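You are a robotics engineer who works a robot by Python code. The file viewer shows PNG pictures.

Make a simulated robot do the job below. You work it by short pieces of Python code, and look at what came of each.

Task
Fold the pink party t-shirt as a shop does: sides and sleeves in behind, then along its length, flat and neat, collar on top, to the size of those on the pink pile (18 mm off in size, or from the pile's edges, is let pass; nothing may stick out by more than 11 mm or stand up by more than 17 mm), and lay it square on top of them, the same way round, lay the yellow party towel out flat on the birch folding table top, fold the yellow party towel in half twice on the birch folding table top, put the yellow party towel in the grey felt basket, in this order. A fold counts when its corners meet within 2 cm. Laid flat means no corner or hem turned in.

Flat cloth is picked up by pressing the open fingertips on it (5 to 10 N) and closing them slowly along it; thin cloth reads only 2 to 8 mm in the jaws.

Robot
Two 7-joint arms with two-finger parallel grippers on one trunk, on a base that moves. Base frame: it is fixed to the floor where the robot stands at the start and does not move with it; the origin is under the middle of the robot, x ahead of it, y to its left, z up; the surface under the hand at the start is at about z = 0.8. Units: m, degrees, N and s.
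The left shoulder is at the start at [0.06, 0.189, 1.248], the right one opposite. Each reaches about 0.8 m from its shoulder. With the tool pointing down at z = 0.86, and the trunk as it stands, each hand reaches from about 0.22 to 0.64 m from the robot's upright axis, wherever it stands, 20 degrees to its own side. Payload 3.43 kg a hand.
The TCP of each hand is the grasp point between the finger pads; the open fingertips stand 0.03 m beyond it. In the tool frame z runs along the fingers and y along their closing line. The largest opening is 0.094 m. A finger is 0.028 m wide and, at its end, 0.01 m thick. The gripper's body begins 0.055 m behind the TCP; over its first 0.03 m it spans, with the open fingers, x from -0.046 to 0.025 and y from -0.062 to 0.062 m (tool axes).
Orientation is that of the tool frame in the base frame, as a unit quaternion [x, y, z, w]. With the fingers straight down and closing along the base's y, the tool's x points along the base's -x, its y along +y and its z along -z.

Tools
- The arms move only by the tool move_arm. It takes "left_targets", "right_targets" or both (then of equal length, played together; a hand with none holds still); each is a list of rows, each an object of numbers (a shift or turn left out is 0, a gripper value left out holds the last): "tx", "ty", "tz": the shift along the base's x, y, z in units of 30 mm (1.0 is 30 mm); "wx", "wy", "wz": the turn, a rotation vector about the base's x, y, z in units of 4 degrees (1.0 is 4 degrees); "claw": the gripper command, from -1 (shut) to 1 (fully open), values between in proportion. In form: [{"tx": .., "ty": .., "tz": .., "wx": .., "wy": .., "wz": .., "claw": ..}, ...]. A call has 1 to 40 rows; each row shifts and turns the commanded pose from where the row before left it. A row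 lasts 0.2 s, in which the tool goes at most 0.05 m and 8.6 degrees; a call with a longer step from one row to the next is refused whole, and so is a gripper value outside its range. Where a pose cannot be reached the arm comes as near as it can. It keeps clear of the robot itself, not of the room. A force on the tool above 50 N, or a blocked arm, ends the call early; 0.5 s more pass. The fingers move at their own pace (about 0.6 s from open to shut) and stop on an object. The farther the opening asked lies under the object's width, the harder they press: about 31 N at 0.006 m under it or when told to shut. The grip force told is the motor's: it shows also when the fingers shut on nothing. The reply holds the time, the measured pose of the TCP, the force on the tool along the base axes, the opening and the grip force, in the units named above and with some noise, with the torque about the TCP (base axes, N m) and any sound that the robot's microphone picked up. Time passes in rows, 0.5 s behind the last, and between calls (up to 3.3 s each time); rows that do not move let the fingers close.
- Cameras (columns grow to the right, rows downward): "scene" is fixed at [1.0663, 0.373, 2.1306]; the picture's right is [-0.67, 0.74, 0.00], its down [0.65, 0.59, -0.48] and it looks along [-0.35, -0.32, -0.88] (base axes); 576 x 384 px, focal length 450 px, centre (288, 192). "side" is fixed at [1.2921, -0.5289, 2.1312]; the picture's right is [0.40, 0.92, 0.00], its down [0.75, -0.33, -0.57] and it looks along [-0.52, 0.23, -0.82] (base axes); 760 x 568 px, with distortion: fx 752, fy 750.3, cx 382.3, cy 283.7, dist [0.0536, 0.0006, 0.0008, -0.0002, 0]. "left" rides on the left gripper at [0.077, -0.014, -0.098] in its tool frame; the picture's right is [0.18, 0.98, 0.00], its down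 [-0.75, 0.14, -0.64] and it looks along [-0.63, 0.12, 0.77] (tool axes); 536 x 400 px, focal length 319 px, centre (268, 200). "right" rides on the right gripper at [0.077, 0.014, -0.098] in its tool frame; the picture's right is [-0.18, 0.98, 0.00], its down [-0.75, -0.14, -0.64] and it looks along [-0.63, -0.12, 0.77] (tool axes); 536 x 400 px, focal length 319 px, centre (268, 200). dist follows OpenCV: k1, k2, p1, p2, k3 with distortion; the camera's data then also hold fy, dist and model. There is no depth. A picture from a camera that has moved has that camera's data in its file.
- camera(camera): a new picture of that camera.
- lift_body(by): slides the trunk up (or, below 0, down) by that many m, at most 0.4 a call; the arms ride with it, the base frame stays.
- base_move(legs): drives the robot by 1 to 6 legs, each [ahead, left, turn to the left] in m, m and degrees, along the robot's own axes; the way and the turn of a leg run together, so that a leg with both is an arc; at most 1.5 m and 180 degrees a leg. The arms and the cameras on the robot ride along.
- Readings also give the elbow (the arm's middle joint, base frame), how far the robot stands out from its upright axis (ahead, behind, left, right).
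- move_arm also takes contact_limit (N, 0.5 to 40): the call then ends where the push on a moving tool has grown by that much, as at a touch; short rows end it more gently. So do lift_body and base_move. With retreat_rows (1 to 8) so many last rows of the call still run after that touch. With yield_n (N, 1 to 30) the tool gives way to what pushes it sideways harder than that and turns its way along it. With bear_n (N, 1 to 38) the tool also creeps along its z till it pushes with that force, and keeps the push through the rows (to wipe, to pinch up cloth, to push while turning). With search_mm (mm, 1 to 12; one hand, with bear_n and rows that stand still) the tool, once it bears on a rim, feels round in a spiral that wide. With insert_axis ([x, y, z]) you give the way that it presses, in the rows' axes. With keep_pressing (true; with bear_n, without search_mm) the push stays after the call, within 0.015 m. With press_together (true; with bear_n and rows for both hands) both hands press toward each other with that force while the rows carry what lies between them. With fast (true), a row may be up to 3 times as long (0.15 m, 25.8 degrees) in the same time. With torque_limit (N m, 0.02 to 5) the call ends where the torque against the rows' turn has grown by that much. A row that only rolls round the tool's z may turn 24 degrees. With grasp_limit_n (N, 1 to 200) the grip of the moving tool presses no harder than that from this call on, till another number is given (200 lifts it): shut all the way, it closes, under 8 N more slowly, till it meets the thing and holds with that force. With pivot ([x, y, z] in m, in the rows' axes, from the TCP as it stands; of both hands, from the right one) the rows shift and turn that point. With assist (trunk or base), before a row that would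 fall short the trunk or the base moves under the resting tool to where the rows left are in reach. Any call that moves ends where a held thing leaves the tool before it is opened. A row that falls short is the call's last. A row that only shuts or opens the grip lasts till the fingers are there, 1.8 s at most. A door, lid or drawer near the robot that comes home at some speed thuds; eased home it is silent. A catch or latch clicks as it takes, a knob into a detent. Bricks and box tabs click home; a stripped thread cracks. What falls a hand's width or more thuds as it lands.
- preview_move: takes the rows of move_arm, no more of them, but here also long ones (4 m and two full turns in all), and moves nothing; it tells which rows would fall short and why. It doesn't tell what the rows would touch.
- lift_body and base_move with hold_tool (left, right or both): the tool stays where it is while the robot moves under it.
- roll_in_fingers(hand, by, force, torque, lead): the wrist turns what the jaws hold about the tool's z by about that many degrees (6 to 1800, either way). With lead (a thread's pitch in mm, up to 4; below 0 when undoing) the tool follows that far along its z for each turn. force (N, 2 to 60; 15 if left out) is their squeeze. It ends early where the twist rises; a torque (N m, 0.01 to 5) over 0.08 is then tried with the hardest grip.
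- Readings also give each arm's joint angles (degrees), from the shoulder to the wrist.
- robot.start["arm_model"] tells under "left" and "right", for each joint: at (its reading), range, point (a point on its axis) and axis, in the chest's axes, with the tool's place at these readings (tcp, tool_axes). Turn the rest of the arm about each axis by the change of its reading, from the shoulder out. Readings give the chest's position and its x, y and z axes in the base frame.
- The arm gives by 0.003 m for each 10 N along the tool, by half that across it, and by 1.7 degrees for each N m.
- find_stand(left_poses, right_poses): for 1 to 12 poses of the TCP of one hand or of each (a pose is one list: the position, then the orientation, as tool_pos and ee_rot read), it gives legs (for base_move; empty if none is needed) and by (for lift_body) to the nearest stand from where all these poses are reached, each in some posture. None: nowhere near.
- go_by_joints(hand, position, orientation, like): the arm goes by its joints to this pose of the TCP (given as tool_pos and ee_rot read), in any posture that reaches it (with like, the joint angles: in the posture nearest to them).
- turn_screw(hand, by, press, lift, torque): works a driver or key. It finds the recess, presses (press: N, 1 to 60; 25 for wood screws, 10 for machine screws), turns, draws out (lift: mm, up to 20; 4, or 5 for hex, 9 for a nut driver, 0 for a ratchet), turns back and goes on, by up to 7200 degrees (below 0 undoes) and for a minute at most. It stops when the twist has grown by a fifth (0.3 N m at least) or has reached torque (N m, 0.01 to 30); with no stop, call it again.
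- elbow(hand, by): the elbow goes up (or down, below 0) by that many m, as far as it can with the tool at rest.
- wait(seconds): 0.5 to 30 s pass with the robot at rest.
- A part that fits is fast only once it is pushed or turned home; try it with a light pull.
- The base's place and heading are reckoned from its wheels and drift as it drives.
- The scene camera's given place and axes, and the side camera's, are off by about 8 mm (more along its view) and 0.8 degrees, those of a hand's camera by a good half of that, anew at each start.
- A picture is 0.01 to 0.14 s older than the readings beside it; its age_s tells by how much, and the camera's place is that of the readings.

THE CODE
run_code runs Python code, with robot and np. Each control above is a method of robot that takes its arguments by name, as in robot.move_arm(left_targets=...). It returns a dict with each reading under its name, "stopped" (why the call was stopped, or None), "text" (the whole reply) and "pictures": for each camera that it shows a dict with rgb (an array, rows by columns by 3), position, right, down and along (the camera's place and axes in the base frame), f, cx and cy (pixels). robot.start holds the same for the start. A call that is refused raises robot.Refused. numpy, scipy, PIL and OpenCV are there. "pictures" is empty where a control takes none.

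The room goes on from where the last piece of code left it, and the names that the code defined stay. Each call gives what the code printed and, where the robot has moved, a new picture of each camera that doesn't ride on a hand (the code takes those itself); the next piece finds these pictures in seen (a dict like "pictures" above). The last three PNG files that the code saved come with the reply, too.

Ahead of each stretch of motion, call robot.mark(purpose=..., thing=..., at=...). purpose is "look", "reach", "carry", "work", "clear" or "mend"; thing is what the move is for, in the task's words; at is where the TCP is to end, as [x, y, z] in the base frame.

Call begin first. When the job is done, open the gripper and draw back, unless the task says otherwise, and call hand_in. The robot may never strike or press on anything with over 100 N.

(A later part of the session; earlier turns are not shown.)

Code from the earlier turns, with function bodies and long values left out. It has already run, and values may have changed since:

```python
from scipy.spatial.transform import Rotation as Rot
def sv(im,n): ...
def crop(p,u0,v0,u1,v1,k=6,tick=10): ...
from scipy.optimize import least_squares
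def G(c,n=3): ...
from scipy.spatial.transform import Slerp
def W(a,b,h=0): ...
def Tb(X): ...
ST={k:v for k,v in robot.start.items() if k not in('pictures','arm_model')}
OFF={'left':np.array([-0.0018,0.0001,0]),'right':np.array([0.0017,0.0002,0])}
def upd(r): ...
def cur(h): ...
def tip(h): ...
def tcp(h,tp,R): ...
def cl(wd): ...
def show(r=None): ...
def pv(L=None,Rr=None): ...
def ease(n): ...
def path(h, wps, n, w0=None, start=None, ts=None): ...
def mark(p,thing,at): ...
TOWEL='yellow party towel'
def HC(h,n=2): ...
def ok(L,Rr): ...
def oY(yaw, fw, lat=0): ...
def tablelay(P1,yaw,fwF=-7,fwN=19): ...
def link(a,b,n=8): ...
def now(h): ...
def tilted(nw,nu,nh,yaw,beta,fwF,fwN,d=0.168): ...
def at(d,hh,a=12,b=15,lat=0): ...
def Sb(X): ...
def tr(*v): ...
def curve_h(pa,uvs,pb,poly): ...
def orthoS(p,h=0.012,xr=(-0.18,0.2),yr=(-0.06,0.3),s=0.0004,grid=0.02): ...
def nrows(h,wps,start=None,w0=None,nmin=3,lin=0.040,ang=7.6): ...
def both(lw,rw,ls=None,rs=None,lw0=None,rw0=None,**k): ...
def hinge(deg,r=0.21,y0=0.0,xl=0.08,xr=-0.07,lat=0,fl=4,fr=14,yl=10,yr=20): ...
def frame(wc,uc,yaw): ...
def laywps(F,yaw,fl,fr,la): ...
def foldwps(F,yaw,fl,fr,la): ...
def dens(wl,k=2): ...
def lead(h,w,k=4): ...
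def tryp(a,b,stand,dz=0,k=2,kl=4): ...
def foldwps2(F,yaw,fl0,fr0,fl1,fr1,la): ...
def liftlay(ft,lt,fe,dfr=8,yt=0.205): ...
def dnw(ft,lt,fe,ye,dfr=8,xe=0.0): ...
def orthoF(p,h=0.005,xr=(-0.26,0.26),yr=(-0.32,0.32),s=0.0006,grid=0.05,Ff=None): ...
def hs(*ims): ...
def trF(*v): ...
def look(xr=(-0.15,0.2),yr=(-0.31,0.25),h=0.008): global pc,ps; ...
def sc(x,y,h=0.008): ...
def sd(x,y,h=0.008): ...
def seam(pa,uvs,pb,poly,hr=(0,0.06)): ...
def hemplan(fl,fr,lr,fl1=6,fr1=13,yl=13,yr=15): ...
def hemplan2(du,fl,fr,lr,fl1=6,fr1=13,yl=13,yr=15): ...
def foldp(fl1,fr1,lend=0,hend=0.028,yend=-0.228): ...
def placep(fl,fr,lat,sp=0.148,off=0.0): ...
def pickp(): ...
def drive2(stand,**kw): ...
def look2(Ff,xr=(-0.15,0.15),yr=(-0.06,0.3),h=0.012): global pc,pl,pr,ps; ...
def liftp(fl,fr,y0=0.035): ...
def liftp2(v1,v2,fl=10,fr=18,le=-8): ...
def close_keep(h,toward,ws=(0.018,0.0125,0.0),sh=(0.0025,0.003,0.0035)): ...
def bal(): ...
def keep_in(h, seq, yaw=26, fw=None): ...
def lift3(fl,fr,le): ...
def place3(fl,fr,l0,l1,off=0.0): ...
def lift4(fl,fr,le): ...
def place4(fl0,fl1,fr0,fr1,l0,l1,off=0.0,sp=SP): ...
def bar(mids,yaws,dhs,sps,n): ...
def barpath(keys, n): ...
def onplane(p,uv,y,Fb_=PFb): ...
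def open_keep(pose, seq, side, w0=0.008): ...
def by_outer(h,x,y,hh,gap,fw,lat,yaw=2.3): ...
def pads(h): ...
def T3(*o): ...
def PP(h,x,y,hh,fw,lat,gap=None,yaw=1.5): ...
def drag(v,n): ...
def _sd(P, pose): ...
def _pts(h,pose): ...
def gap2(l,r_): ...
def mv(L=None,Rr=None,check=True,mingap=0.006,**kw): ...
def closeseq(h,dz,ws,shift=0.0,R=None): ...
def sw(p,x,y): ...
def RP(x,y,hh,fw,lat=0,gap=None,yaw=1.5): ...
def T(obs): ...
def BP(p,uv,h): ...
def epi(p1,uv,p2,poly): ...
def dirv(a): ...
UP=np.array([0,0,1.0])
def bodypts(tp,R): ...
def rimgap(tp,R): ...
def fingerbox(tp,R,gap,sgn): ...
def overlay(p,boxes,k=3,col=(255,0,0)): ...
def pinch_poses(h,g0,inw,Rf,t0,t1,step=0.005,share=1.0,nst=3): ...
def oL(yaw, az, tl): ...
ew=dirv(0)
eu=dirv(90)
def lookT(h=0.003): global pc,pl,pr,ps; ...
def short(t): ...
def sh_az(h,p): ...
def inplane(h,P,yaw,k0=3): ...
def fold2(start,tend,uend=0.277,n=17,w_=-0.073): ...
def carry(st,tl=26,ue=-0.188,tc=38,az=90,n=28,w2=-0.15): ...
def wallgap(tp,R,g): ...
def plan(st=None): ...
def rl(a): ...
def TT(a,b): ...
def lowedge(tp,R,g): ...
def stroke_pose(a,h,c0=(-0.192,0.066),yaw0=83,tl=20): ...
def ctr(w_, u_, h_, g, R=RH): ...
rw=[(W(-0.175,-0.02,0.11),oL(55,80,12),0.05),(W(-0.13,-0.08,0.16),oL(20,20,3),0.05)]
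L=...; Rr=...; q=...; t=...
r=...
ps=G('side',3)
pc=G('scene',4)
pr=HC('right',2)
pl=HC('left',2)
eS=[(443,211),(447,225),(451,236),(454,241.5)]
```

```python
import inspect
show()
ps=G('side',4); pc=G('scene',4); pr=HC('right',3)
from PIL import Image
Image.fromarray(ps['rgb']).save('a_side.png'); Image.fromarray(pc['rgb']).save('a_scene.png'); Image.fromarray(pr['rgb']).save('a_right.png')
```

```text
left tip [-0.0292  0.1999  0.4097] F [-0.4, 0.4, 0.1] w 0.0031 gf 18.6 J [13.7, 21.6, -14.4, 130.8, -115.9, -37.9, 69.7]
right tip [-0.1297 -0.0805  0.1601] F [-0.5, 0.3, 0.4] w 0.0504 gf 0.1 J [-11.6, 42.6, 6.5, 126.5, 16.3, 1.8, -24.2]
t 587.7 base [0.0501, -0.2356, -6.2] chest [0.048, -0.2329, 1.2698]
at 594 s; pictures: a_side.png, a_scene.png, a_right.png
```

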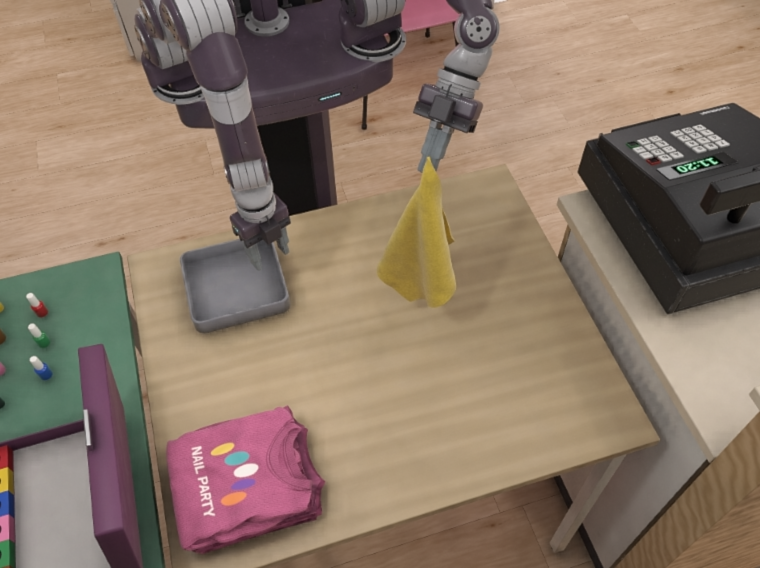

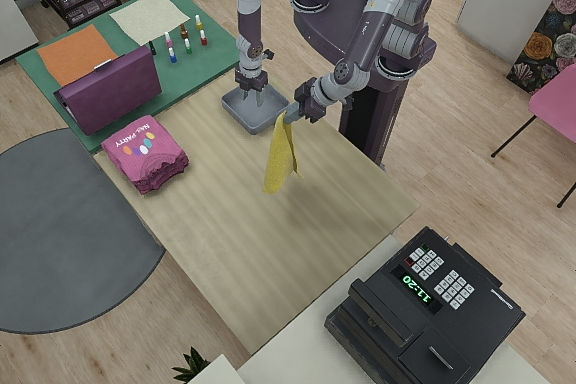

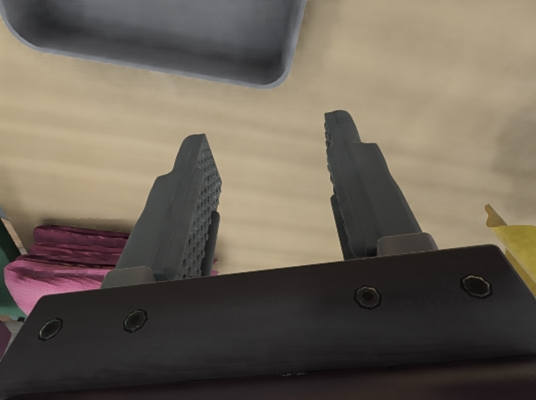

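```python
pl=HC('left',3)
def S(im,name):
    if isinstance(im,np.ndarray): im=Image.fromarray(im)
    im.save(name)
S(crop(ps,360,130,480,320,5),'a_side.png'); S(crop(pc,245,95,325,205,8),'a_scene.png'); S(pl['rgb'],'a_left.png')
print(W(0,0,0), ew, eu, UP)
for h in ['left','right']:
    c=cur(h); print(h, Tb(c[0]), c[1].as_matrix().round(2) if hasattr(c[1],'as_matrix') else c[1], c[2:])
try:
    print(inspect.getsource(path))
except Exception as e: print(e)
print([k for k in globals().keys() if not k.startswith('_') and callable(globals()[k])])
```

```text
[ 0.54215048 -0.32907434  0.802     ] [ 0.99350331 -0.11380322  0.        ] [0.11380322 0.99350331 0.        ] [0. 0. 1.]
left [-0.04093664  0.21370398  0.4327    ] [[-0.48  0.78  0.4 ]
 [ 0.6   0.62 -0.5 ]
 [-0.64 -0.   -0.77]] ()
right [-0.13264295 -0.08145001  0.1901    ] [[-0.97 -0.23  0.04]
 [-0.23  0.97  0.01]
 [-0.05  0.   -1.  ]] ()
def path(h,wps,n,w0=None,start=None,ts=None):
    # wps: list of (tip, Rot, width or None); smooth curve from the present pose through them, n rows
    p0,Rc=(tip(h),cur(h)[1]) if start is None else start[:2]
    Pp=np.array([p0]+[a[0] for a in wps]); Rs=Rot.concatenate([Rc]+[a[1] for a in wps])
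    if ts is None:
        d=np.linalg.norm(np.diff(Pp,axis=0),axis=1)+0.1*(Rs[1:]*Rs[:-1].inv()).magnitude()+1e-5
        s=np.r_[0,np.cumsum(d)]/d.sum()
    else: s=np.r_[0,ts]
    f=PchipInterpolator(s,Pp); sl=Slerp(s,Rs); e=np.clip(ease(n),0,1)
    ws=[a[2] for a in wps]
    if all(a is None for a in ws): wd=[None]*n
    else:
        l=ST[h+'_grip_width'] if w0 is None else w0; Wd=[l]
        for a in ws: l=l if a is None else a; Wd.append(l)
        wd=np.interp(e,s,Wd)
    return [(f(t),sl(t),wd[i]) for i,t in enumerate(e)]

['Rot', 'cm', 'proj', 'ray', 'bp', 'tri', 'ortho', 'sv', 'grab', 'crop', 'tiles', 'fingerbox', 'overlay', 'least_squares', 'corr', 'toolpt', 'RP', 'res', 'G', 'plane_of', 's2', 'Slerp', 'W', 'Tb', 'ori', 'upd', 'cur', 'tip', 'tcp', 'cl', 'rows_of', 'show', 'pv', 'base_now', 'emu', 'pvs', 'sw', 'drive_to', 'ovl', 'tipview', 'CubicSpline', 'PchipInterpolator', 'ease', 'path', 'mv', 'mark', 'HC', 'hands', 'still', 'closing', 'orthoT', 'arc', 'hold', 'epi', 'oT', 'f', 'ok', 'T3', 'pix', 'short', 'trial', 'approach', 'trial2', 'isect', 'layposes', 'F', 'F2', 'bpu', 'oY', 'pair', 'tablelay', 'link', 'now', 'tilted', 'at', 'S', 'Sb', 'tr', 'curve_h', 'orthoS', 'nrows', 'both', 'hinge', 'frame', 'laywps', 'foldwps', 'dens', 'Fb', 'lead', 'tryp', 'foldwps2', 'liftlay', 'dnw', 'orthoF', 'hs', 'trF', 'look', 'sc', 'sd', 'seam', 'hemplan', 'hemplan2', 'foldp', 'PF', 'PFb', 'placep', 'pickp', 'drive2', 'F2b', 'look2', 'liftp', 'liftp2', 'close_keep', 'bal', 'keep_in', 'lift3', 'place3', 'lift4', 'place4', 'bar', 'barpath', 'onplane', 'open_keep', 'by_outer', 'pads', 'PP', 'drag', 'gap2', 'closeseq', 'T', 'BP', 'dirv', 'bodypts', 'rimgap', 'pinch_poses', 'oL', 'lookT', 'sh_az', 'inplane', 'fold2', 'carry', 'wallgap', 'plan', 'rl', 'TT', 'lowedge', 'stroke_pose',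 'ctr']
at 594 s; pictures: a_side.png, a_scene.png, a_left.png
```

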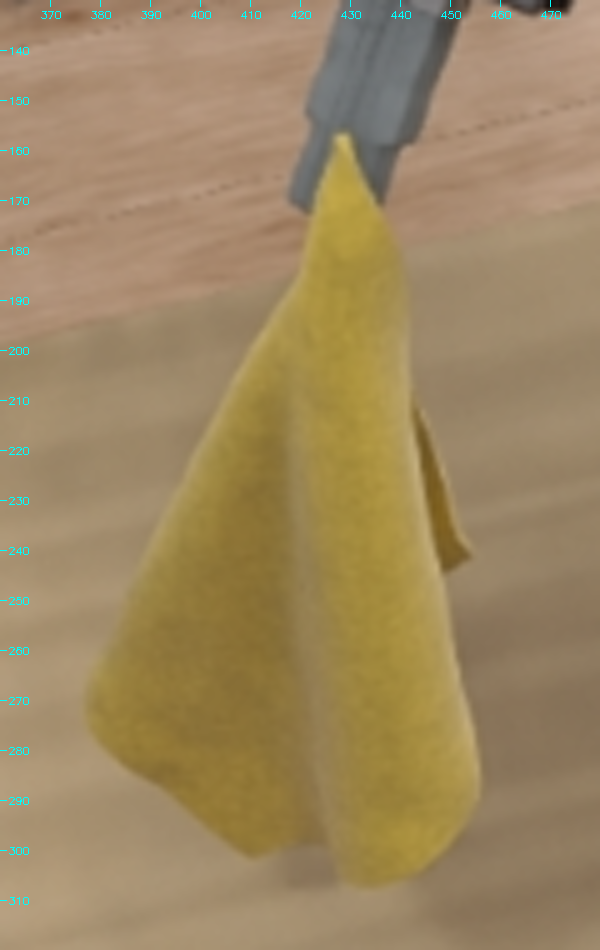

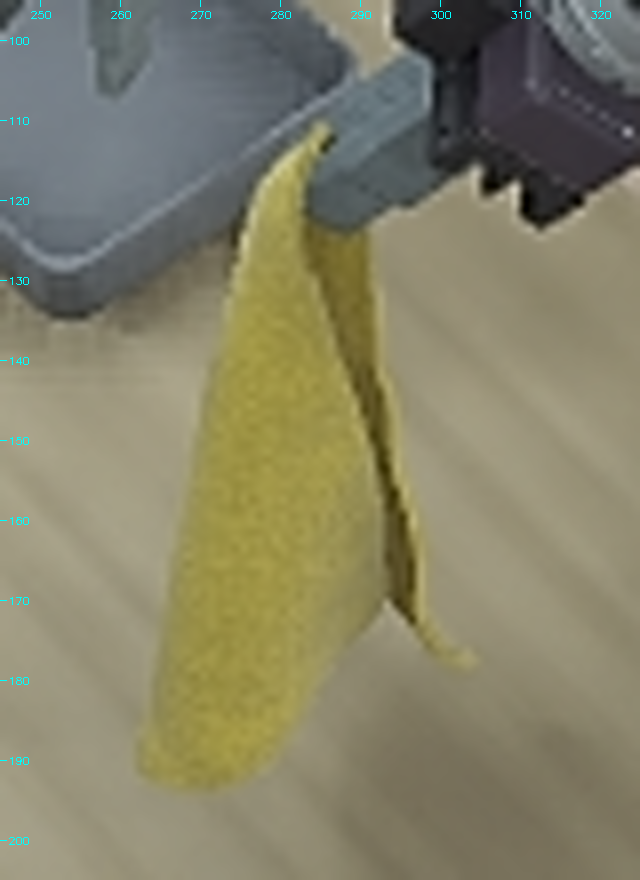

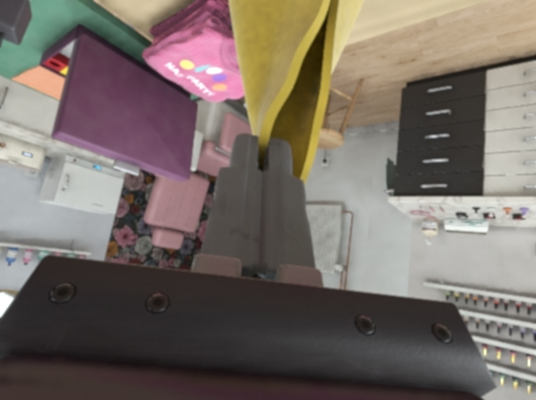

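```python
for j in robot.start['arm_model']['left']['joints'] if 'joints' in robot.start['arm_model']['left'] else []: print(j['range'],end=' ')
print()
for (wl,yl,tl) in [(0.03,80,15),(0.03,65,20),(0.0,90,10),(0.05,70,25)]:
    Lw=[(W(wl,0.22,0.41),oL(yl,yl,tl),None)]
    n=nrows('left',Lw,ang=6.5)
    L=path('left',Lw,n)
    print(wl,yl,tl,n,short(pv(L,None)['text']))
for az,tl in [(45,60),(30,60),(55,55),(45,70)]:
    d=oL(az,az,tl).apply([0,0,1]); c=W(0.0,0.15,0.18)
    Rw=[(c-0.09*d,oL(az,az,tl),0.05)]
    n=nrows('right',Rw); P=path('right',Rw,n); P=P+link(P[-1],(c+0.02*d,P[-1][1]),4)
    print(az,tl,n,short(pv(None,P)['text']))
```

```text
0.03 80 15 27 left hand: row 12, 13, 14, 15, 16, 17, 18, 19, 20, 21, 22, 23, 24, 25 (row 12: joint 5, 7 at its end; short by 0.002 m and 4.0 degrees; another posture of the arm reaches the last pose)
0.03 65 20 24 left hand: row 11, 12, 13, 14, 15, 16, 17, 18, 19, 20, 21, 22 (row 11: joint 5 at its end; short by 0.002 m and 3.0 degrees; another posture of the arm reaches the last pose)
0.0 90 10 29 left hand: row 13, 14, 15, 16, 17, 18, 19, 20, 21, 22, 23, 24, 25, 26 (row 13: joint 7 at its end; short by 0.002 m and 6.0 degrees; the last pose is in reach with the trunk moved by 0.1 m)
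0.05 70 25 25 left hand: row 11, 12, 13, 14, 15, 16, 17, 18, 19, 20, 21, 22, 23 (row 11: joint 5 at its end; short by 0.002 m and 3.0 degrees; another posture of the arm reaches the last pose)
45 60 12 every row is in reach
30 60 11 right hand: row 5, 6, 7, 8, 9, 10, 11 (row 5: joint 2, 3 at its end; short by 0.01 m and 3.0 degrees; another posture of the arm reaches the last pose)
55 55 12 every row is in reach
45 70 13 right hand: row 11, 12, 13 (row 11: joint 3, 6, 7 at its end; short by 0.006 m and 3.0 degrees; another posture of the arm reaches the last pose)
at 594 s; pictures: scene, side
```

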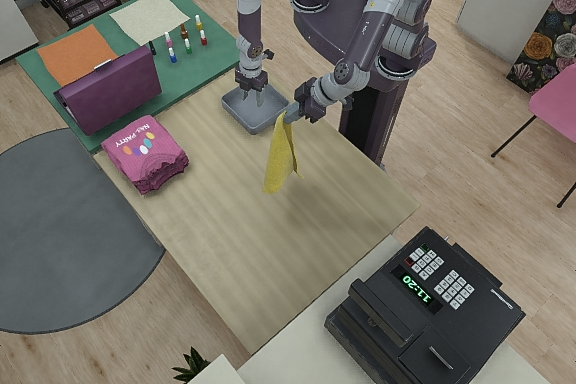

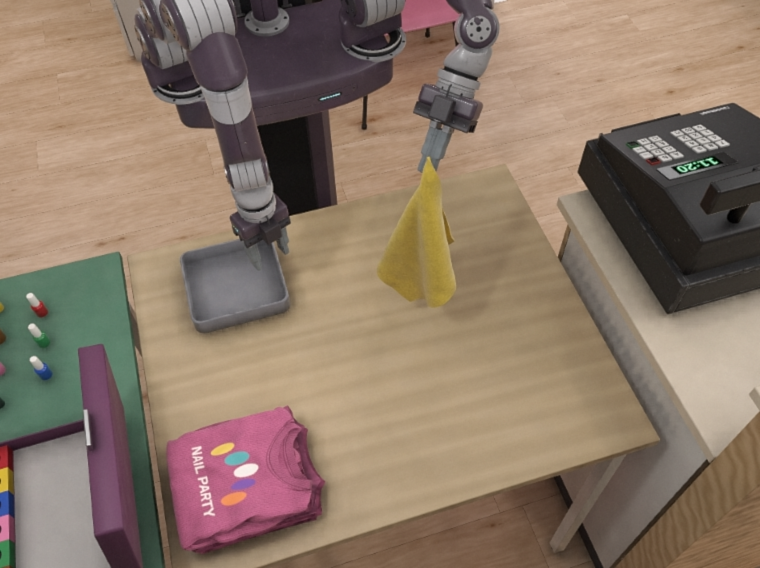

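```python
am=robot.start['arm_model']
print(type(am['left']), am['left'] if not isinstance(am['left'],dict) else am['left'].keys())
import json
print(json.dumps(am['left'])[:1500])
print([k for k in ST.keys()])
print(ST['chest position'], {k:ST[k] for k in ST if 'chest' in k})
```

```text
<class 'dict'> dict_keys(['at', 'range', 'point', 'axis', 'slides', 'tcp', 'tool_axes'])
{"at": [-33.0, 21.77, 12.1, 114.26, -0.54, 31.91, 33.52], "range": [[-129.0, 129.0], [-18.0, 155.0], [-26.0, 95.0], [2.0, 147.0], [-164.0, 164.0], [-115.0, 55.0], [-172.0, 172.0]], "point": [[0.0589, 0.19, -0.0997], [0.0588, 0.1901, 0.0003], [0.108, 0.1582, 0.1478], [0.2063, 0.0944, 0.2604], [0.2694, 0.0534, 0.2053], [0.351, 0.0004, 0.0493], [0.3512, 0.0006, -0.0207]], "axis": [[-0.001, 0.001, 1.0], [0.5446, 0.8387, -0.0003], [0.5446, 0.8387, -0.0003], [0.5446, 0.8387, -0.0003], [-0.4436, 0.2884, 0.8485], [0.5513, 0.8343, 0.0047], [-0.0031, -0.0036, 1.0]], "slides": [false, false, false, false, false, false, false], "tcp": [0.3516, 0.0011, -0.1557], "tool_axes": [[-1.0, -0.0011, -0.0031], [-0.0011, 1.0, 0.0036], [0.0031, 0.0036, -1.0]]}
['stopped', 'text', 'time_s', 'left_tool_pos', 'left_ee_rot', 'left_force', 'left_ft_torque', 'left_grip_width', 'left_gripper_force', 'left_joint angles', 'left_elbow', 'right_tool_pos', 'right_ee_rot', 'right_force', 'right_ft_torque', 'right_grip_width', 'right_gripper_force', 'right_joint angles', 'right_elbow', 'trunk travel left (down, up)', 'robot x, y, heading', 'stands out', 'chest position', 'chest axes', "left joints allow a turn about the tool's z of", "right joints allow a turn about the tool's z of", 'left_mean force', 'right_mean force', 'right hand out of reach, approached as far as the arm can', 'stopped in row 3 (right hand)', 'stopped in row 6 (left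 hand)']
[0.048, -0.2329, 1.2698] {'chest position': [0.048, -0.2329, 1.2698], 'chest axes': [[0.9944, -0.1054, -0.0017], [0.1054, 0.9944, -0.0002], [0.0017, 0.0001, 1.0]]}
at 594 s; pictures: none, as the robot has not moved
```

```python
def FK(h,q):
    m=am[h]; Rm=Rot.identity(); t=np.zeros(3)
    for a0,p_,ax,qq in zip(m['at'],m['point'],m['axis'],q):
        r_=Rot.from_rotvec(np.array(ax)/np.linalg.norm(ax)*np.radians(qq-a0)); p_=np.array(p_)
        t=t+Rm.apply(p_-r_.apply(p_)); Rm=Rm*r_
    C=Rot.from_matrix(np.array(ST['chest axes']).T); c=np.array(ST['chest position'])
    P=c+C.apply(Rm.apply(m['tcp'])+t); Rt=C*Rm*Rot.from_matrix(np.array(m['tool_axes']).T)
    return P+Rt.apply([0,0,0.03])+OFF[h],Rt
def IK(h,tp,R_,q0,wt=0.0004):
    lo,hi=np.array(am[h]['range']).T
    def rs(q):
        p_,r_=FK(h,q); return np.r_[(p_-tp)*10,(r_*R_.inv()).as_rotvec(),wt*(q-q0)[1:4]*0.5]
    s_=least_squares(rs,np.clip(q0,lo+3,hi-3),bounds=(lo+2,hi-2)); return s_.x,np.abs(s_.fun[:6]).max()
ql=np.array(ST['left_joint angles']); qr=np.array(ST['right_joint angles'])
for h,q in (('left',ql),('right',qr)):
    p_,r_=FK(h,q); print(h,Tb(p_)-Tb(tip(h)),np.degrees((r_*cur(h)[1].inv()).magnitude()), am[h]['range'])
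def desc(P):
    for p_,r_,*x in P:
        z=Tb(W(0,0,0)+r_.apply([0,0,1])); xx=Tb(W(0,0,0)+r_.apply([1,0,0]))
        print(np.round(Tb(p_),3),'tilt %.0f az %.0f camaz %.0f'%(np.degrees(np.arccos(-z[2])),np.degrees(np.arctan2(z[1],z[0])),np.degrees(np.arctan2(xx[1],xx[0]))))
tgt=(W(0.02,0.22,0.41),oL(75,60,25))
q1,e=IK('left',*tgt,np.array([0,25,-10,130,-40,35,100.])); print(q1.round(1),e)
def jpath(h,q0,q1,tgt,n):
    e_=ease(n); p0,r0=FK(h,q0); dR=cur(h)[1]*r0.inv(); out=[]; s0=tip(h)
    for t in e_:
        p_,r_=FK(h,q0+(q1-q0)*t); out.append((s0+(tgt[0]-s0)*t,Rot.from_rotvec(dR.as_rotvec()*(1-t))*r_,None))
    return out
L=jpath('left',ql,q1,tgt,24); desc(L[::2]); print(short(pv(L,None)['text']))
```

```text
left [-0.00091637  0.00109301  0.00096638] 0.07205504764350056 [[-129.0, 129.0], [-18.0, 155.0], [-26.0, 95.0], [2.0, 147.0], [-164.0, 164.0], [-115.0, 55.0], [-172.0, 172.0]]
right [-0.0013606   0.00094557  0.00082612] 0.0750932141271728 [[-129.0, 129.0], [-18.0, 155.0], [-26.0, 95.0], [2.0, 147.0], [-164.0, 164.0], [-115.0, 55.0], [-172.0, 172.0]]
[-13.3  33.3 -12.7 101.4 -30.2  53.  105. ] 0.014460335641167435
[-0.028  0.2    0.41 ] tilt 40 az -43 camaz 137
[-0.026  0.201  0.41 ] tilt 42 az -35 camaz 142
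[-0.022  0.203  0.41 ] tilt 44 az -26 camaz 150
[-0.018  0.205  0.41 ] tilt 46 az -16 camaz 162
[-0.013  0.207  0.41 ] tilt 48 az -5 camaz 176
[-0.007  0.209  0.41 ] tilt 49 az 5 camaz -167
[-0.002  0.211  0.41 ] tilt 47 az 15 camaz -149
[0.004 0.213 0.41 ] tilt 44 az 25 camaz -134
[0.009 0.215 0.41 ] tilt 39 az 33 camaz -123
[0.013 0.217 0.41 ] tilt 34 az 41 camaz -114
[0.017 0.219 0.41 ] tilt 30 az 49 camaz -108
[0.019 0.22  0.41 ] tilt 26 az 55 camaz -105
every row is in reach
at 594 s; pictures: scene, side
```

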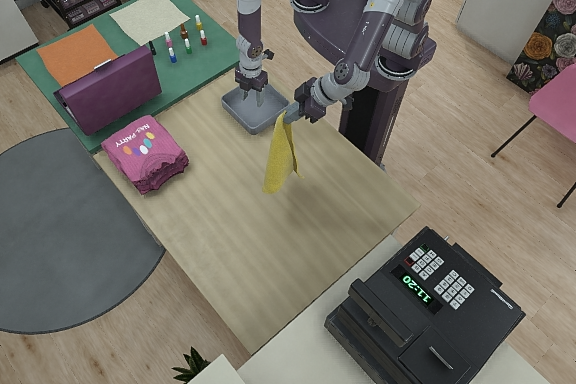

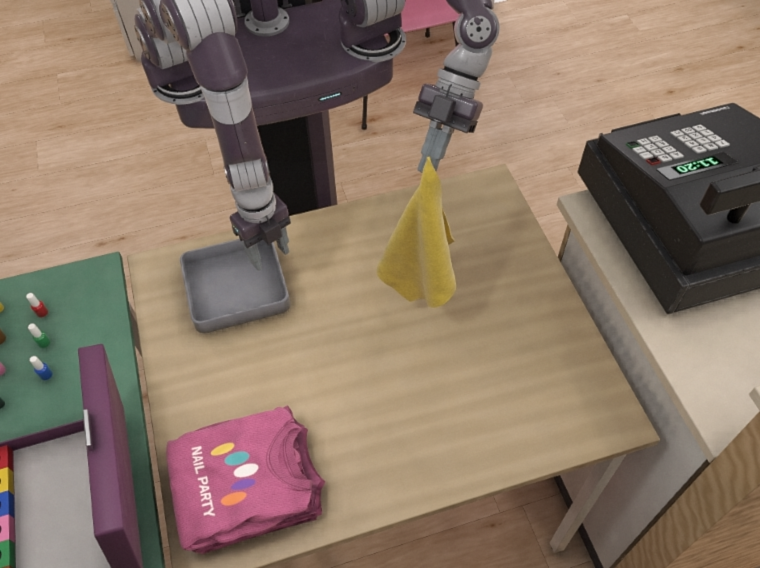

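```python
tgt=(W(0.05,0.215,0.41),oL(75,58,32))
q1,e=IK('left',*tgt,np.array([0,25,-10,120,-40,35,100.])); print(q1.round(1),e)
n=22
L=jpath('left',ql,q1,tgt,n)
Rg=oL(45,45,60); d=Rg.apply([0,0,1]); c=W(-0.01,0.16,0.18)
Rr=path('right',[(c-0.115*d,Rg,0.05)],n)
print(short(pv(L,Rr)['text']), min(gap2(a,b) for a,b in zip(L,Rr)))
print(max(np.degrees((a[1]*b[1].inv()).magnitude()) for a,b in zip(L[1:],L[:-1])))
# later part, long rows
Lx=[(W(0.08,0.26,0.33),oL(88,0,30),None),(W(0.055,0.26,0.255),oL(88,0,30),None),(W(-0.045,0.26,0.15),oL(88,0,30),None),(W(-0.14,0.26,0.06),oL(88,0,30),None),(W(-0.20,0.26,0.014),oL(88,0,30),None)]
Rx=[(c+0.02*d,Rg,None)]+[(p_-0.225*eu,r_,None) for p_,r_,_ in Lx]
print(short(pv(L+[L[-1]]+Lx,Rr+Rx)['text']),[round(gap2(a,b),3) for a,b in zip([L[-1]]+Lx,Rx)])
```

```text
[-15.9  37.1 -12.4  97.6 -39.   53.  112.8] 0.017728767186491537
every row is in reach 0.11247482823104021
7.536787395192854
left hand: row 24, 25, 27, 28 (row 24: joint 5 at its end; short by 0.019 m and 6.0 degrees; another posture of the arm reaches the last pose) | right hand: row 24, 25 (row 24: the arm can't take that pose from this posture; short by 0.065 m and 20.0 degrees; another posture of the arm reaches the last pose) [0.162, 0.066, 0.066, 0.066, 0.066, 0.066]
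at 594 s; pictures: scene, side
```

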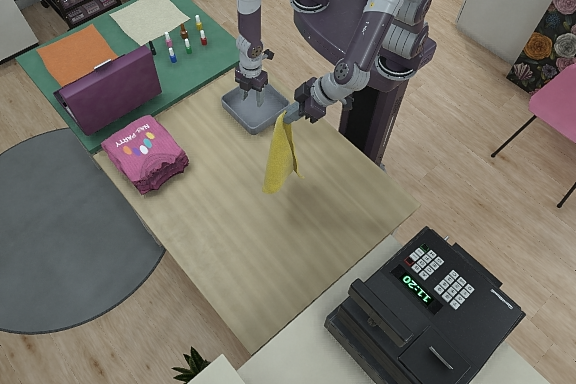

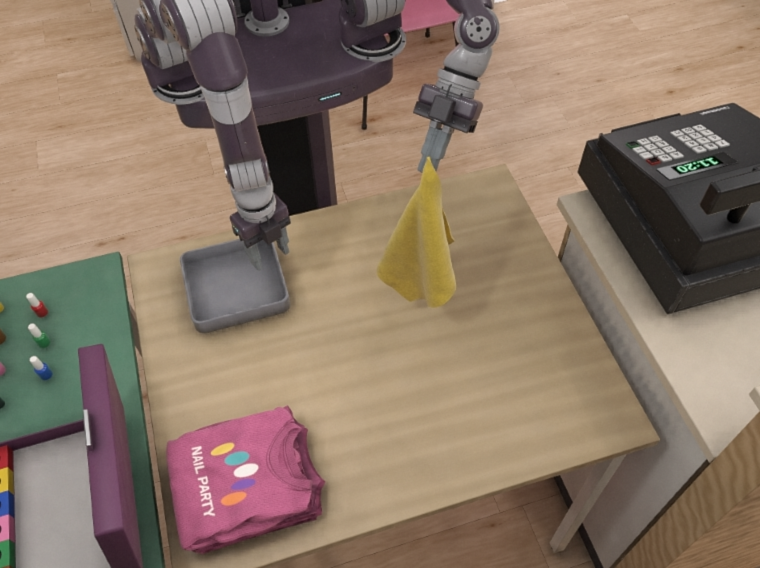

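```python
def branch(h,P,other=None):
    p_,r_,_=P[-1]; out=[]
    for sg in (1,-1):
        X=[(p_,r_*Rot.from_euler('z',sg*a,degrees=True),None) for a in range(20,221,20)]
        Q=(P+X)[:40]
        t=(pv(Q,None) if h=='left' else pv(None,Q))['text']; out.append(short(t)[:150])
    return out
print(branch('left',L))
# track with own IK
def track(h,P,q0):
    Q=[];q=np.array(q0,float)
    for p_,r_,*_ in P:
        q,e=IK(h,p_,r_,q); Q.append(np.r_[q,e*100])
    return np.array(Q)
np.set_printoptions(suppress=True,linewidth=150)
print(track('left',L,ql).round(0))
print(track('right',Rr,qr).round(0)[::3])
```

```text
['left hand: row 28, 29, 30, 31, 32, 33 (row 28: joint 7 at its end; short by 0.001 m and 15.0 degrees; another posture of the arm reaches the last pose', 'every row is in reach']
[[  13.   21.  -14.  132. -113.  -36.   69.    0.]
 [  12.   20.  -14.  133. -109.  -33.   68.    0.]
 [  11.   19.  -14.  135. -104.  -29.   66.    0.]
 [  10.   18.  -13.  137.  -96.  -26.   63.    0.]
 [   8.   17.  -13.  139.  -85.  -22.   57.    0.]
 [   5.   17.  -12.  140.  -69.  -18.   48.    0.]
 [   2.   16.  -12.  141.  -47.  -16.   34.    0.]
 [  -1.   16.  -12.  142.  -21.  -15.   16.    0.]
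 [  -4.   17.  -11.  141.    6.  -15.   -2.    0.]
 [  -8.   18.  -12.  140.   29.  -17.  -16.    0.]
 [ -11.   19.  -12.  139.   49.  -19.  -27.    0.]
 [ -13.   21.  -12.  136.   66.  -22.  -35.    0.]
 [ -15.   23.  -13.  133.   80.  -25.  -42.    0.]
 [ -16.   25.  -14.  129.   93.  -28.  -48.    0.]
 [ -17.   27.  -14.  125.  104.  -31.  -52.    0.]
 [ -17.   29.  -15.  121.  114.  -35.  -57.    0.]
 [ -17.   32.  -16.  117.  121.  -38.  -60.    0.]
 [ -17.   34.  -17.  113.  128.  -42.  -62.    0.]
 [ -17.   36.  -18.  109.  133.  -45.  -64.    0.]
 [ -17.   38.  -18.  106.  136.  -48.  -66.    0.]
 [ -16.   39.  -19.  103.  139.  -51.  -67.    0.]
 [ -16.   41.  -19.  101.  141.  -53.  -67.    0.]]
[[ -12.   42.    7.  127.   64.    1.  -73.    0.]
 [ -13.   41.    7.  130.  155.    7. -164.    0.]
 [ -15.   34.   16.  128.  159.   17. -170.    0.]
 [ -17.   18.   42.  117.  157.   25. -170.    0.]
 [ -19.    4.   63.  105.  156.   32. -170.    0.]
 [ -21.   -7.   81.   93.  154.   37. -170.    0.]
 [ -22.  -13.   93.   84.  153.   41. -170.    0.]
 [ -22.  -10.   93.   82.  151.   46. -170.    2.]]
at 594 s; pictures: scene, side
```

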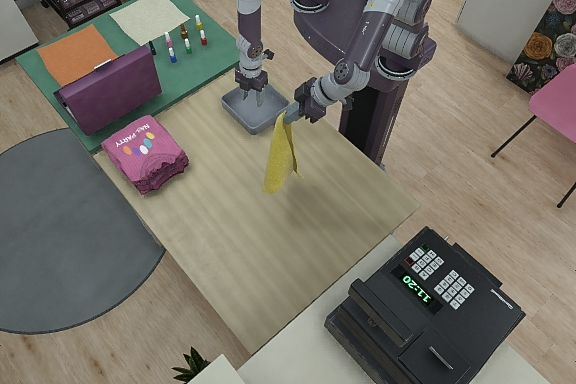

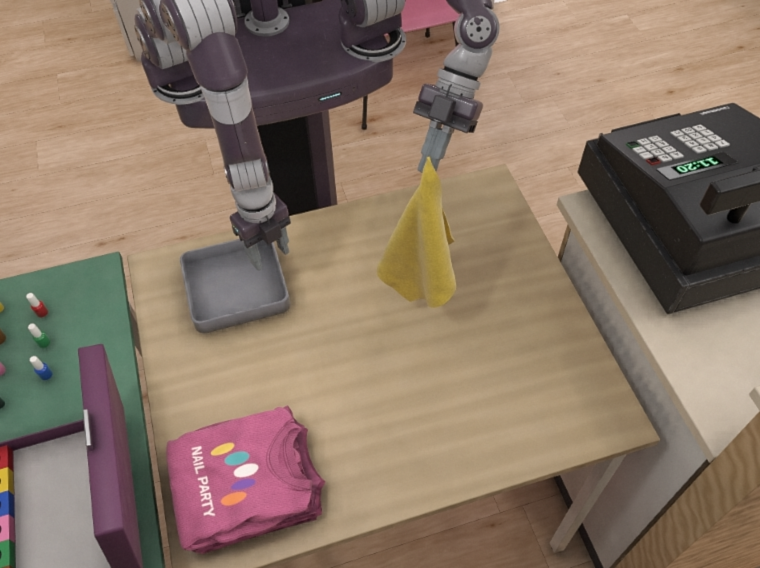

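```python
tgt=(W(0.04,0.215,0.405),oL(75,55,34))
q1,e=IK('left',*tgt,np.array([0,25,-10,115,-40,35,100.])); print(q1.round(1),e)
desc([FK('left',ql+(q1-ql)*t) for t in np.linspace(0,1,9)])
Rg=oL(45,45,60); d=Rg.apply([0,0,1]); c=W(-0.02,0.16,0.18)
q2,e=IK('right',c-0.115*d,Rg,np.array([0,42,6,126,-20,-40,20.])); print(q2.round(1),e)
q3,e=IK('right',c+0.02*d,Rg,q2); print(q3.round(1),e)
for Rg_ in [oL(35,40,60),oL(45,45,55),oL(50,55,60)]:
    d_=Rg_.apply([0,0,1]); q_,e=IK('right',c-0.115*d_,Rg_,np.array([0,42,6,126,-20,-40,20.])); print(q_.round(1),e)
print(track('left',link(tgt,Lx[0],4)+Lx[1:],q1).round(0))
print(track('right',link((c+0.02*d,Rg),Rx[1],8)+Rx[2:],q3).round(0))
```

```text
[-17.1  35.5 -11.5 101.4 -42.9  51.4 118.2] 4.0533354663432086e-05
[-0.03   0.201  0.411] tilt 40 az -45 camaz 135
[0.021 0.212 0.419] tilt 43 az -29 camaz 149
[0.061 0.224 0.428] tilt 45 az -16 camaz 164
[0.088 0.236 0.435] tilt 47 az -3 camaz -178
[0.102 0.245 0.438] tilt 47 az 8 camaz -160
[0.103 0.249 0.435] tilt 46 az 19 camaz -142
[0.093 0.247 0.427] tilt 43 az 29 camaz -126
[0.071 0.235 0.417] tilt 39 az 41 camaz -113
[0.04  0.215 0.405] tilt 34 az 55 camaz -101
[-23.9  46.6  14.4 135.9 -18.3 -76.   -6. ] 1.0096295093417256e-05
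[-30.9  63.4   7.6 109.1 -13.6 -60.1   0. ] 2.5279151693036184e-05
[-30.5  46.5  15.  136.8  -8.  -78.2   2.1] 9.797369339046544e-06
[-25.3  41.7  11.8 136.5 -17.4 -64.6  -3.6] 8.168644008987869e-06
[-13.1  47.2  12.2 131.6 -38.1 -68.6  -2.8] 9.058544773953869e-06
[[-12.  35. -11. 104. -39.  41. 118.   0.]
 [ -7.  34.  -9. 106. -34.  30. 115.   0.]
 [ -2.  35.  -8. 108. -22.  19. 105.   0.]
 [  4.  37.  -7. 109.  10.  11.  74.   0.]
 [  4.  42.  -2. 114. -31.  -4. 115.   0.]
 [  6.  49.   9. 126.  -5. -35.  87.   0.]
 [  9.  66.  20. 127.  -5. -62.  82.   0.]
 [ 13.  78.  25. 123.  -7. -75.  78.   0.]]
[[ -29.   58.    6.  112.  -16.  -50.   -5.    0.]
 [ -27.   53.    4.  113.  -18.  -39.  -10.    0.]
 [ -25.   49.    2.  112.  -20.  -28.  -15.    0.]
 [ -25.   46.   -0.  111.  -22.  -17.  -20.    0.]
 [ -24.   44.   -2.  109.  -22.   -7.  -26.    0.]
 [ -24.   42.   -4.  107.  -34.    3.  -20.    0.]
 [ -24.   42.   -6.  104.  -32.   13.  -29.    0.]
 [ -24.   42.   -8.  100.  -34.   21.  -34.    0.]
 [ -25.   46.   -3.  105.  -72.   13.    7.    0.]
 [ -33.   52.    7.  118. -142.   27.   87.    0.]
 [ -45.   65.   14.  118. -149.   44.  110.    0.]
 [ -56.   74.   18.  115. -147.   50.  121.    0.]]
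at 594 s; pictures: none, as the robot has not moved
```

```python
mark('mend',TOWEL,tgt[0])
r=upd(robot.go_by_joints(hand='left',position=[float(a) for a in tcp('left',tgt[0],tgt[1])],orientation=[float(a) for a in tgt[1].as_quat()],like=[float(a) for a in q1]))
show(r); print(r['stopped'])
ps=G('side',2); pc=G('scene',3); pl=HC('left',2)
sv(np.array(crop(ps,360,130,520,330,5)),'a.png'); sv(np.array(crop(pc,215,100,325,220,8)),'b.png'); sv(pl['rgb'],'c.png')
```

```text
Traceback (most recent call last):
  File "code286", line 2, in <module>
    r=upd(robot.go_by_joints(hand='left',position=[float(a) for a in tcp('left',tgt[0],tgt[1])],orientation=[float(a) for a in tgt[1].as_quat()],like=[float(a) for a in q1]))
          ~~~~~~~~~~~~~~~~~~^^^^^^^^^^^^^^^^^^^^^^^^^^^^^^^^^^^^^^^^^^^^^^^^^^^^^^^^^^^^^^^^^^^^^^^^^^^^^^^^^^^^^^^^^^^^^^^^^^^^^^^^^^^^^^^^^^^^^^^^^^^^^^^^^^^^^^^^^^^^^^^^^
Refused: it found no way there; nothing moved
at 594 s; pictures: scene, side
```

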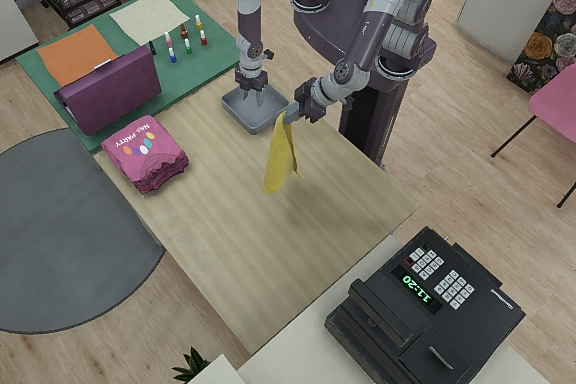

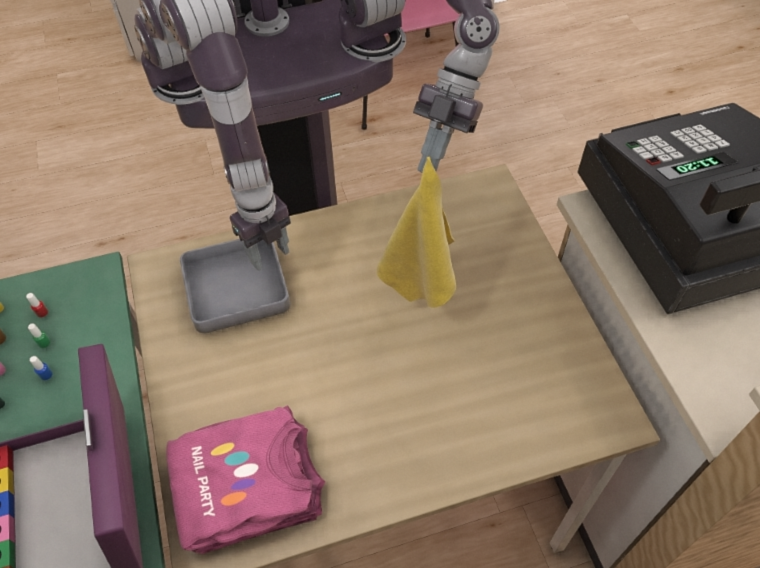

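```python
def jpath(h,q0,q1,tgt,n,via=None):
    e_=ease(n); p0,r0=FK(h,q0); dR=cur(h)[1]*r0.inv(); dp=tip(h)-p0; out=[]
    for t in e_:
        p_,r_=FK(h,q0+(q1-q0)*t); out.append((p_+dp*(1-t),Rot.from_rotvec(dR.as_rotvec()*(1-t))*r_,None))
    return out
for tg in [(W(0.04,0.215,0.405),oL(75,55,34)),(W(0.0,0.215,0.405),oL(70,45,32)),(W(0.03,0.215,0.40),oL(70,40,30))]:
    q1,e=IK('left',*tg,np.array([0,25,-10,115,-40,35,100.]))
    L=jpath('left',ql,q1,tg,23)
    print(q1.round(0),short(pv(L,None)['text'])); print(branch('left',L))
```

```text
[-17.  35. -11. 101. -43.  51. 118.] every row is in reach
['every row is in reach', 'left hand: row 27, 28, 29, 30, 31, 32, 33, 34 (row 27: joint 6, 7 at its end; short by 0.001 m and 20.0 degrees; another posture of the arm reaches th']
[-17.  26. -10. 115. -44.  42. 118.] every row is in reach
['every row is in reach', 'left hand: row 27, 28, 29, 30, 31, 32, 33, 34 (row 27: joint 2, 6, 7 at its end; short by 0.001 m and 10.0 degrees; another posture of the arm reaches']
[-14.  30. -11. 109. -39.  39. 111.] every row is in reach
['every row is in reach', 'left hand: row 27, 28, 29, 30, 31, 32, 33, 34 (row 27: joint 6, 7 at its end; short by 0.001 m and 3.0 degrees; another posture of the arm reaches the']
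at 594 s; pictures: scene, side
```

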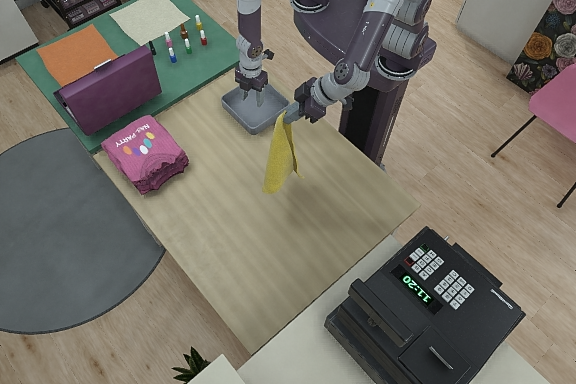

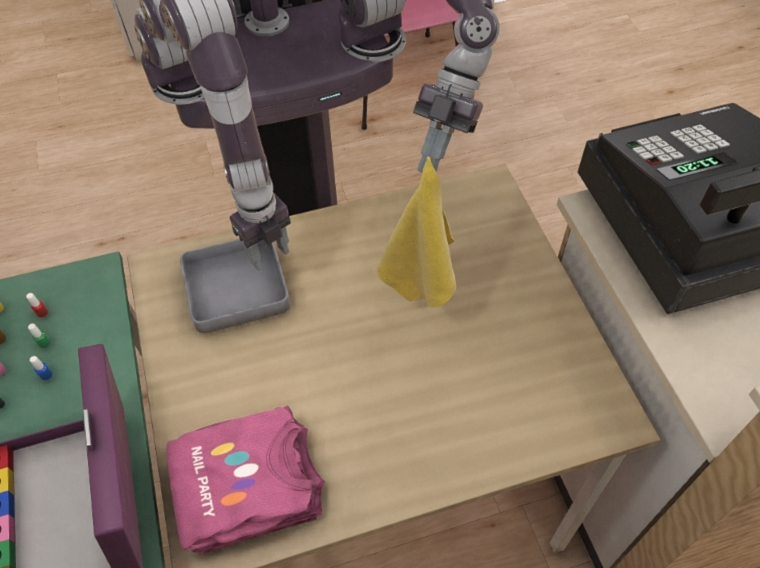

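```python
tg=(W(0.035,0.215,0.405),oL(75,48,33))
q1,e=IK('left',*tg,np.array([0,25,-10,115,-40,35,100.]))
n=23
L=jpath('left',ql,q1,tg,n)
Rg=oL(42,45,58); d=Rg.apply([0,0,1]); c=W(-0.02,0.16,0.18)
tr_=(c-0.11*d,Rg)
q2,e=IK('right',*tr_,np.array([0,42,6,126,-20,-40,20.])); print(q2.round(0),e)
Rr=jpath('right',qr,q2,tr_,n); desc(Rr[::4])
print(branch('left',L)); print(branch('right',Rr))
good,t=ok(L,Rr); print(short(t), min(gap2(a,b) for a,b in zip(L,Rr)))
if good:
    mark('mend',TOWEL,tr_[0])
    r=mv(L,Rr)
    ps=G('side',1); pc=G('scene',2); pl=HC('left',1); pr=HC('right',1)
    sv(np.array(crop(ps,320,130,500,350,4)),'a.png'); sv(np.array(crop(pc,215,80,335,220,7)),'b.png'); sv(hs(pl['rgb'],pr['rgb']),'c.png')
```

```text
[-25.  45.  13. 135. -18. -71.  -2.] 8.549631755696541e-06
[-0.127 -0.08   0.16 ] tilt 4 az 14 camaz -160
[-0.109 -0.073  0.158] tilt 11 az 4 camaz -156
[-0.084 -0.049  0.163] tilt 22 az 12 camaz -150
[-0.068 -0.003  0.18 ] tilt 35 az 24 camaz -143
[-0.07   0.048  0.206] tilt 47 az 35 camaz -139
[-0.081  0.084  0.231] tilt 56 az 43 camaz -140
['every row is in reach', 'left hand: row 27, 28, 29, 30, 31, 32, 33, 34 (row 27: joint 6, 7 at its end; short by 0.003 m and 15.0 degrees; another posture of the arm reaches th']
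['right hand: row 32, 33, 34 (row 32: joint 7 at its end; short by 0.0 m and 6.0 degrees; another posture of the arm reaches the last pose)', 'right hand: row 33, 34 (row 33: joint 3, 7 at its end; short by 0.002 m and 16.0 degrees; another posture of the arm reaches the last pose)']
every row is in reach 0.15997507512370604
left tip [0.034  0.2142 0.4052] F [0.8, 0.9, -0.8] w 0.0029 gf 18.7 J [-16.1, 33.8, -15.2, 108.8, -43.8, 45.3, 119.9]
right tip [-0.0871  0.0937  0.2381] F [0.3, -0.6, 1.3] w 0.0504 gf 0.0 J [-25.3, 24.2, 45.5, 116.0, -18.1, -63.5, 0.7]
t 598.6 base [0.0502, -0.2356, -6.2] chest [0.0479, -0.2331, 1.2699]
at 599 s; pictures: scene, side, a.png, b.png, c.png
```

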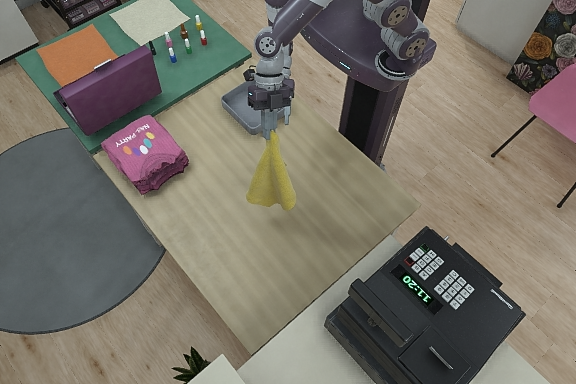

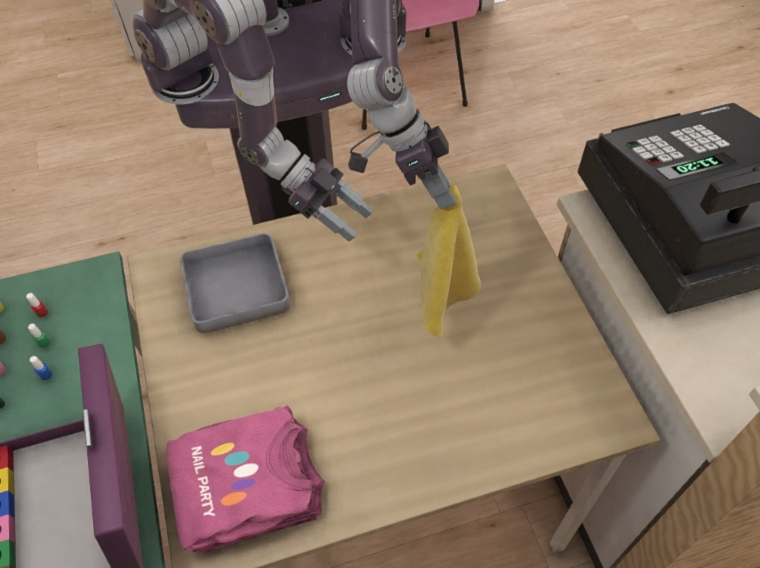

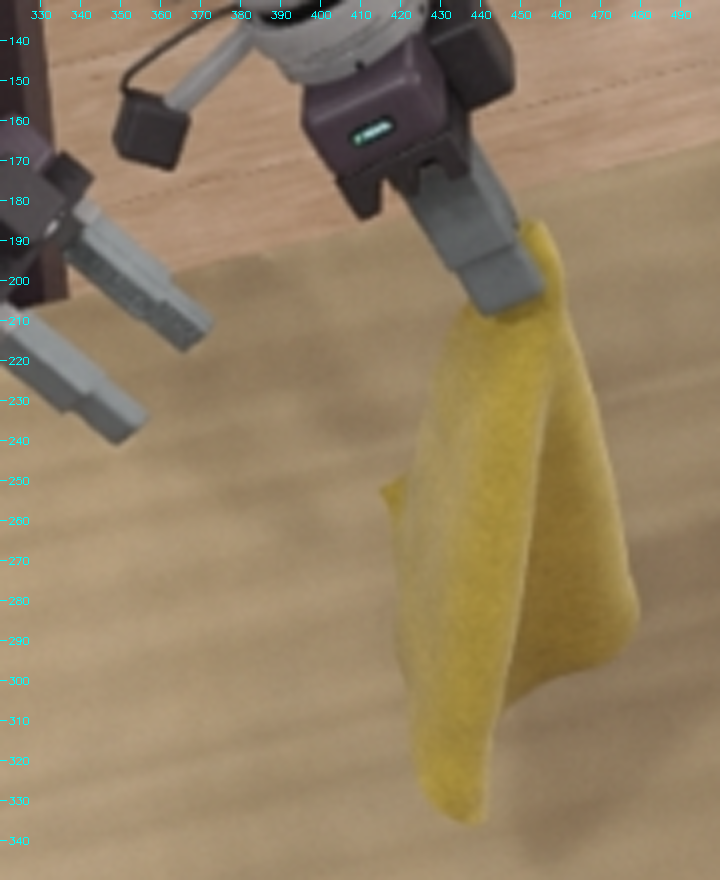

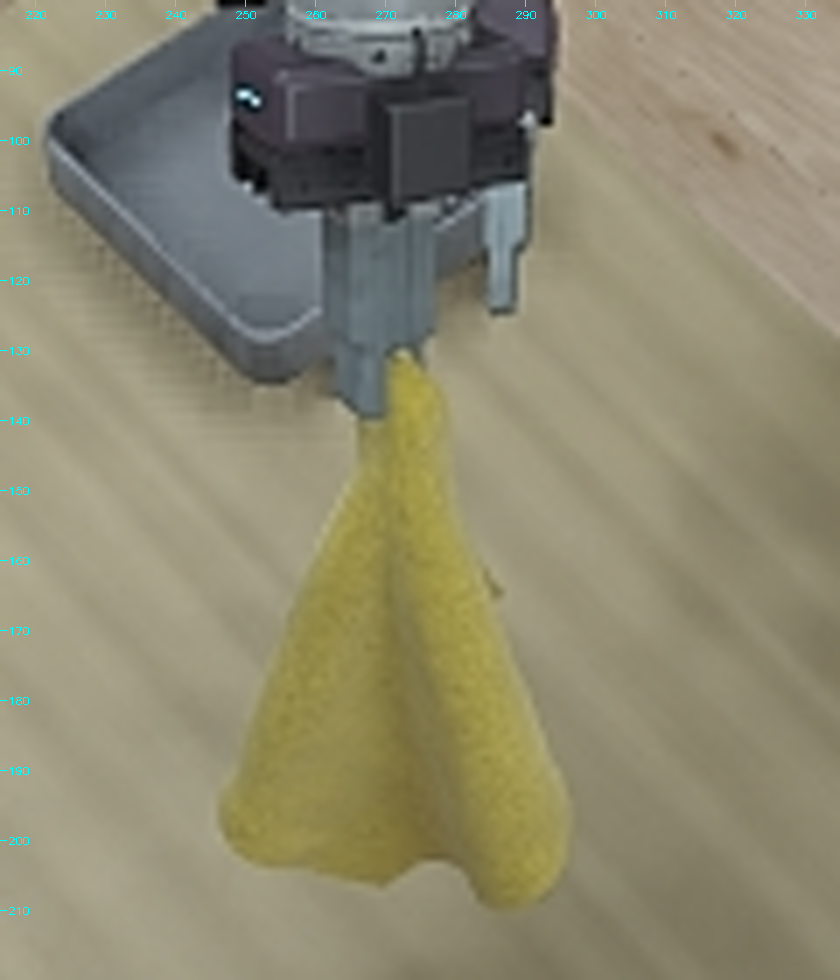

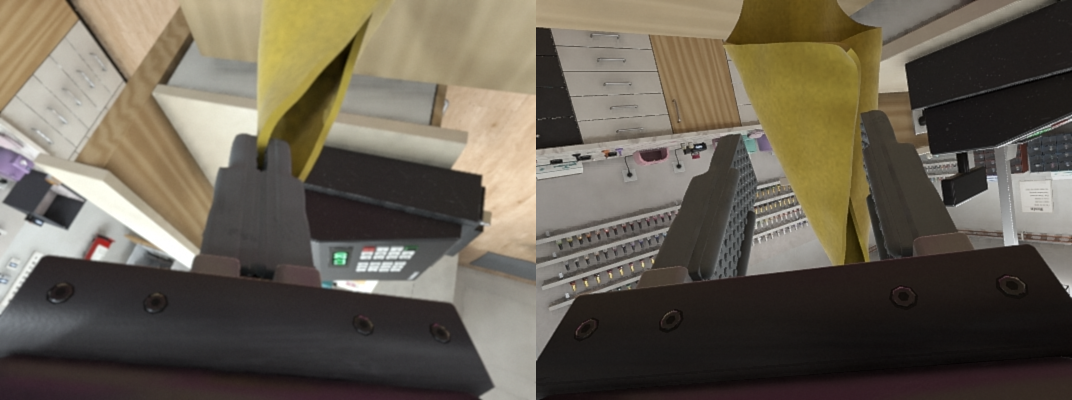

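```python
ps=G('side',2); pc=G('scene',3); pl=HC('left',1); pr=HC('right',2)
sv(np.array(crop(ps,390,180,500,350,6)),'a.png'); sv(np.array(crop(pc,235,120,315,220,9)),'b.png'); sv(np.array(crop(pr,170,0,400,280,4,tick=20)),'c.png')
```

```text
at 602 s; pictures: a.png, b.png, c.png
```

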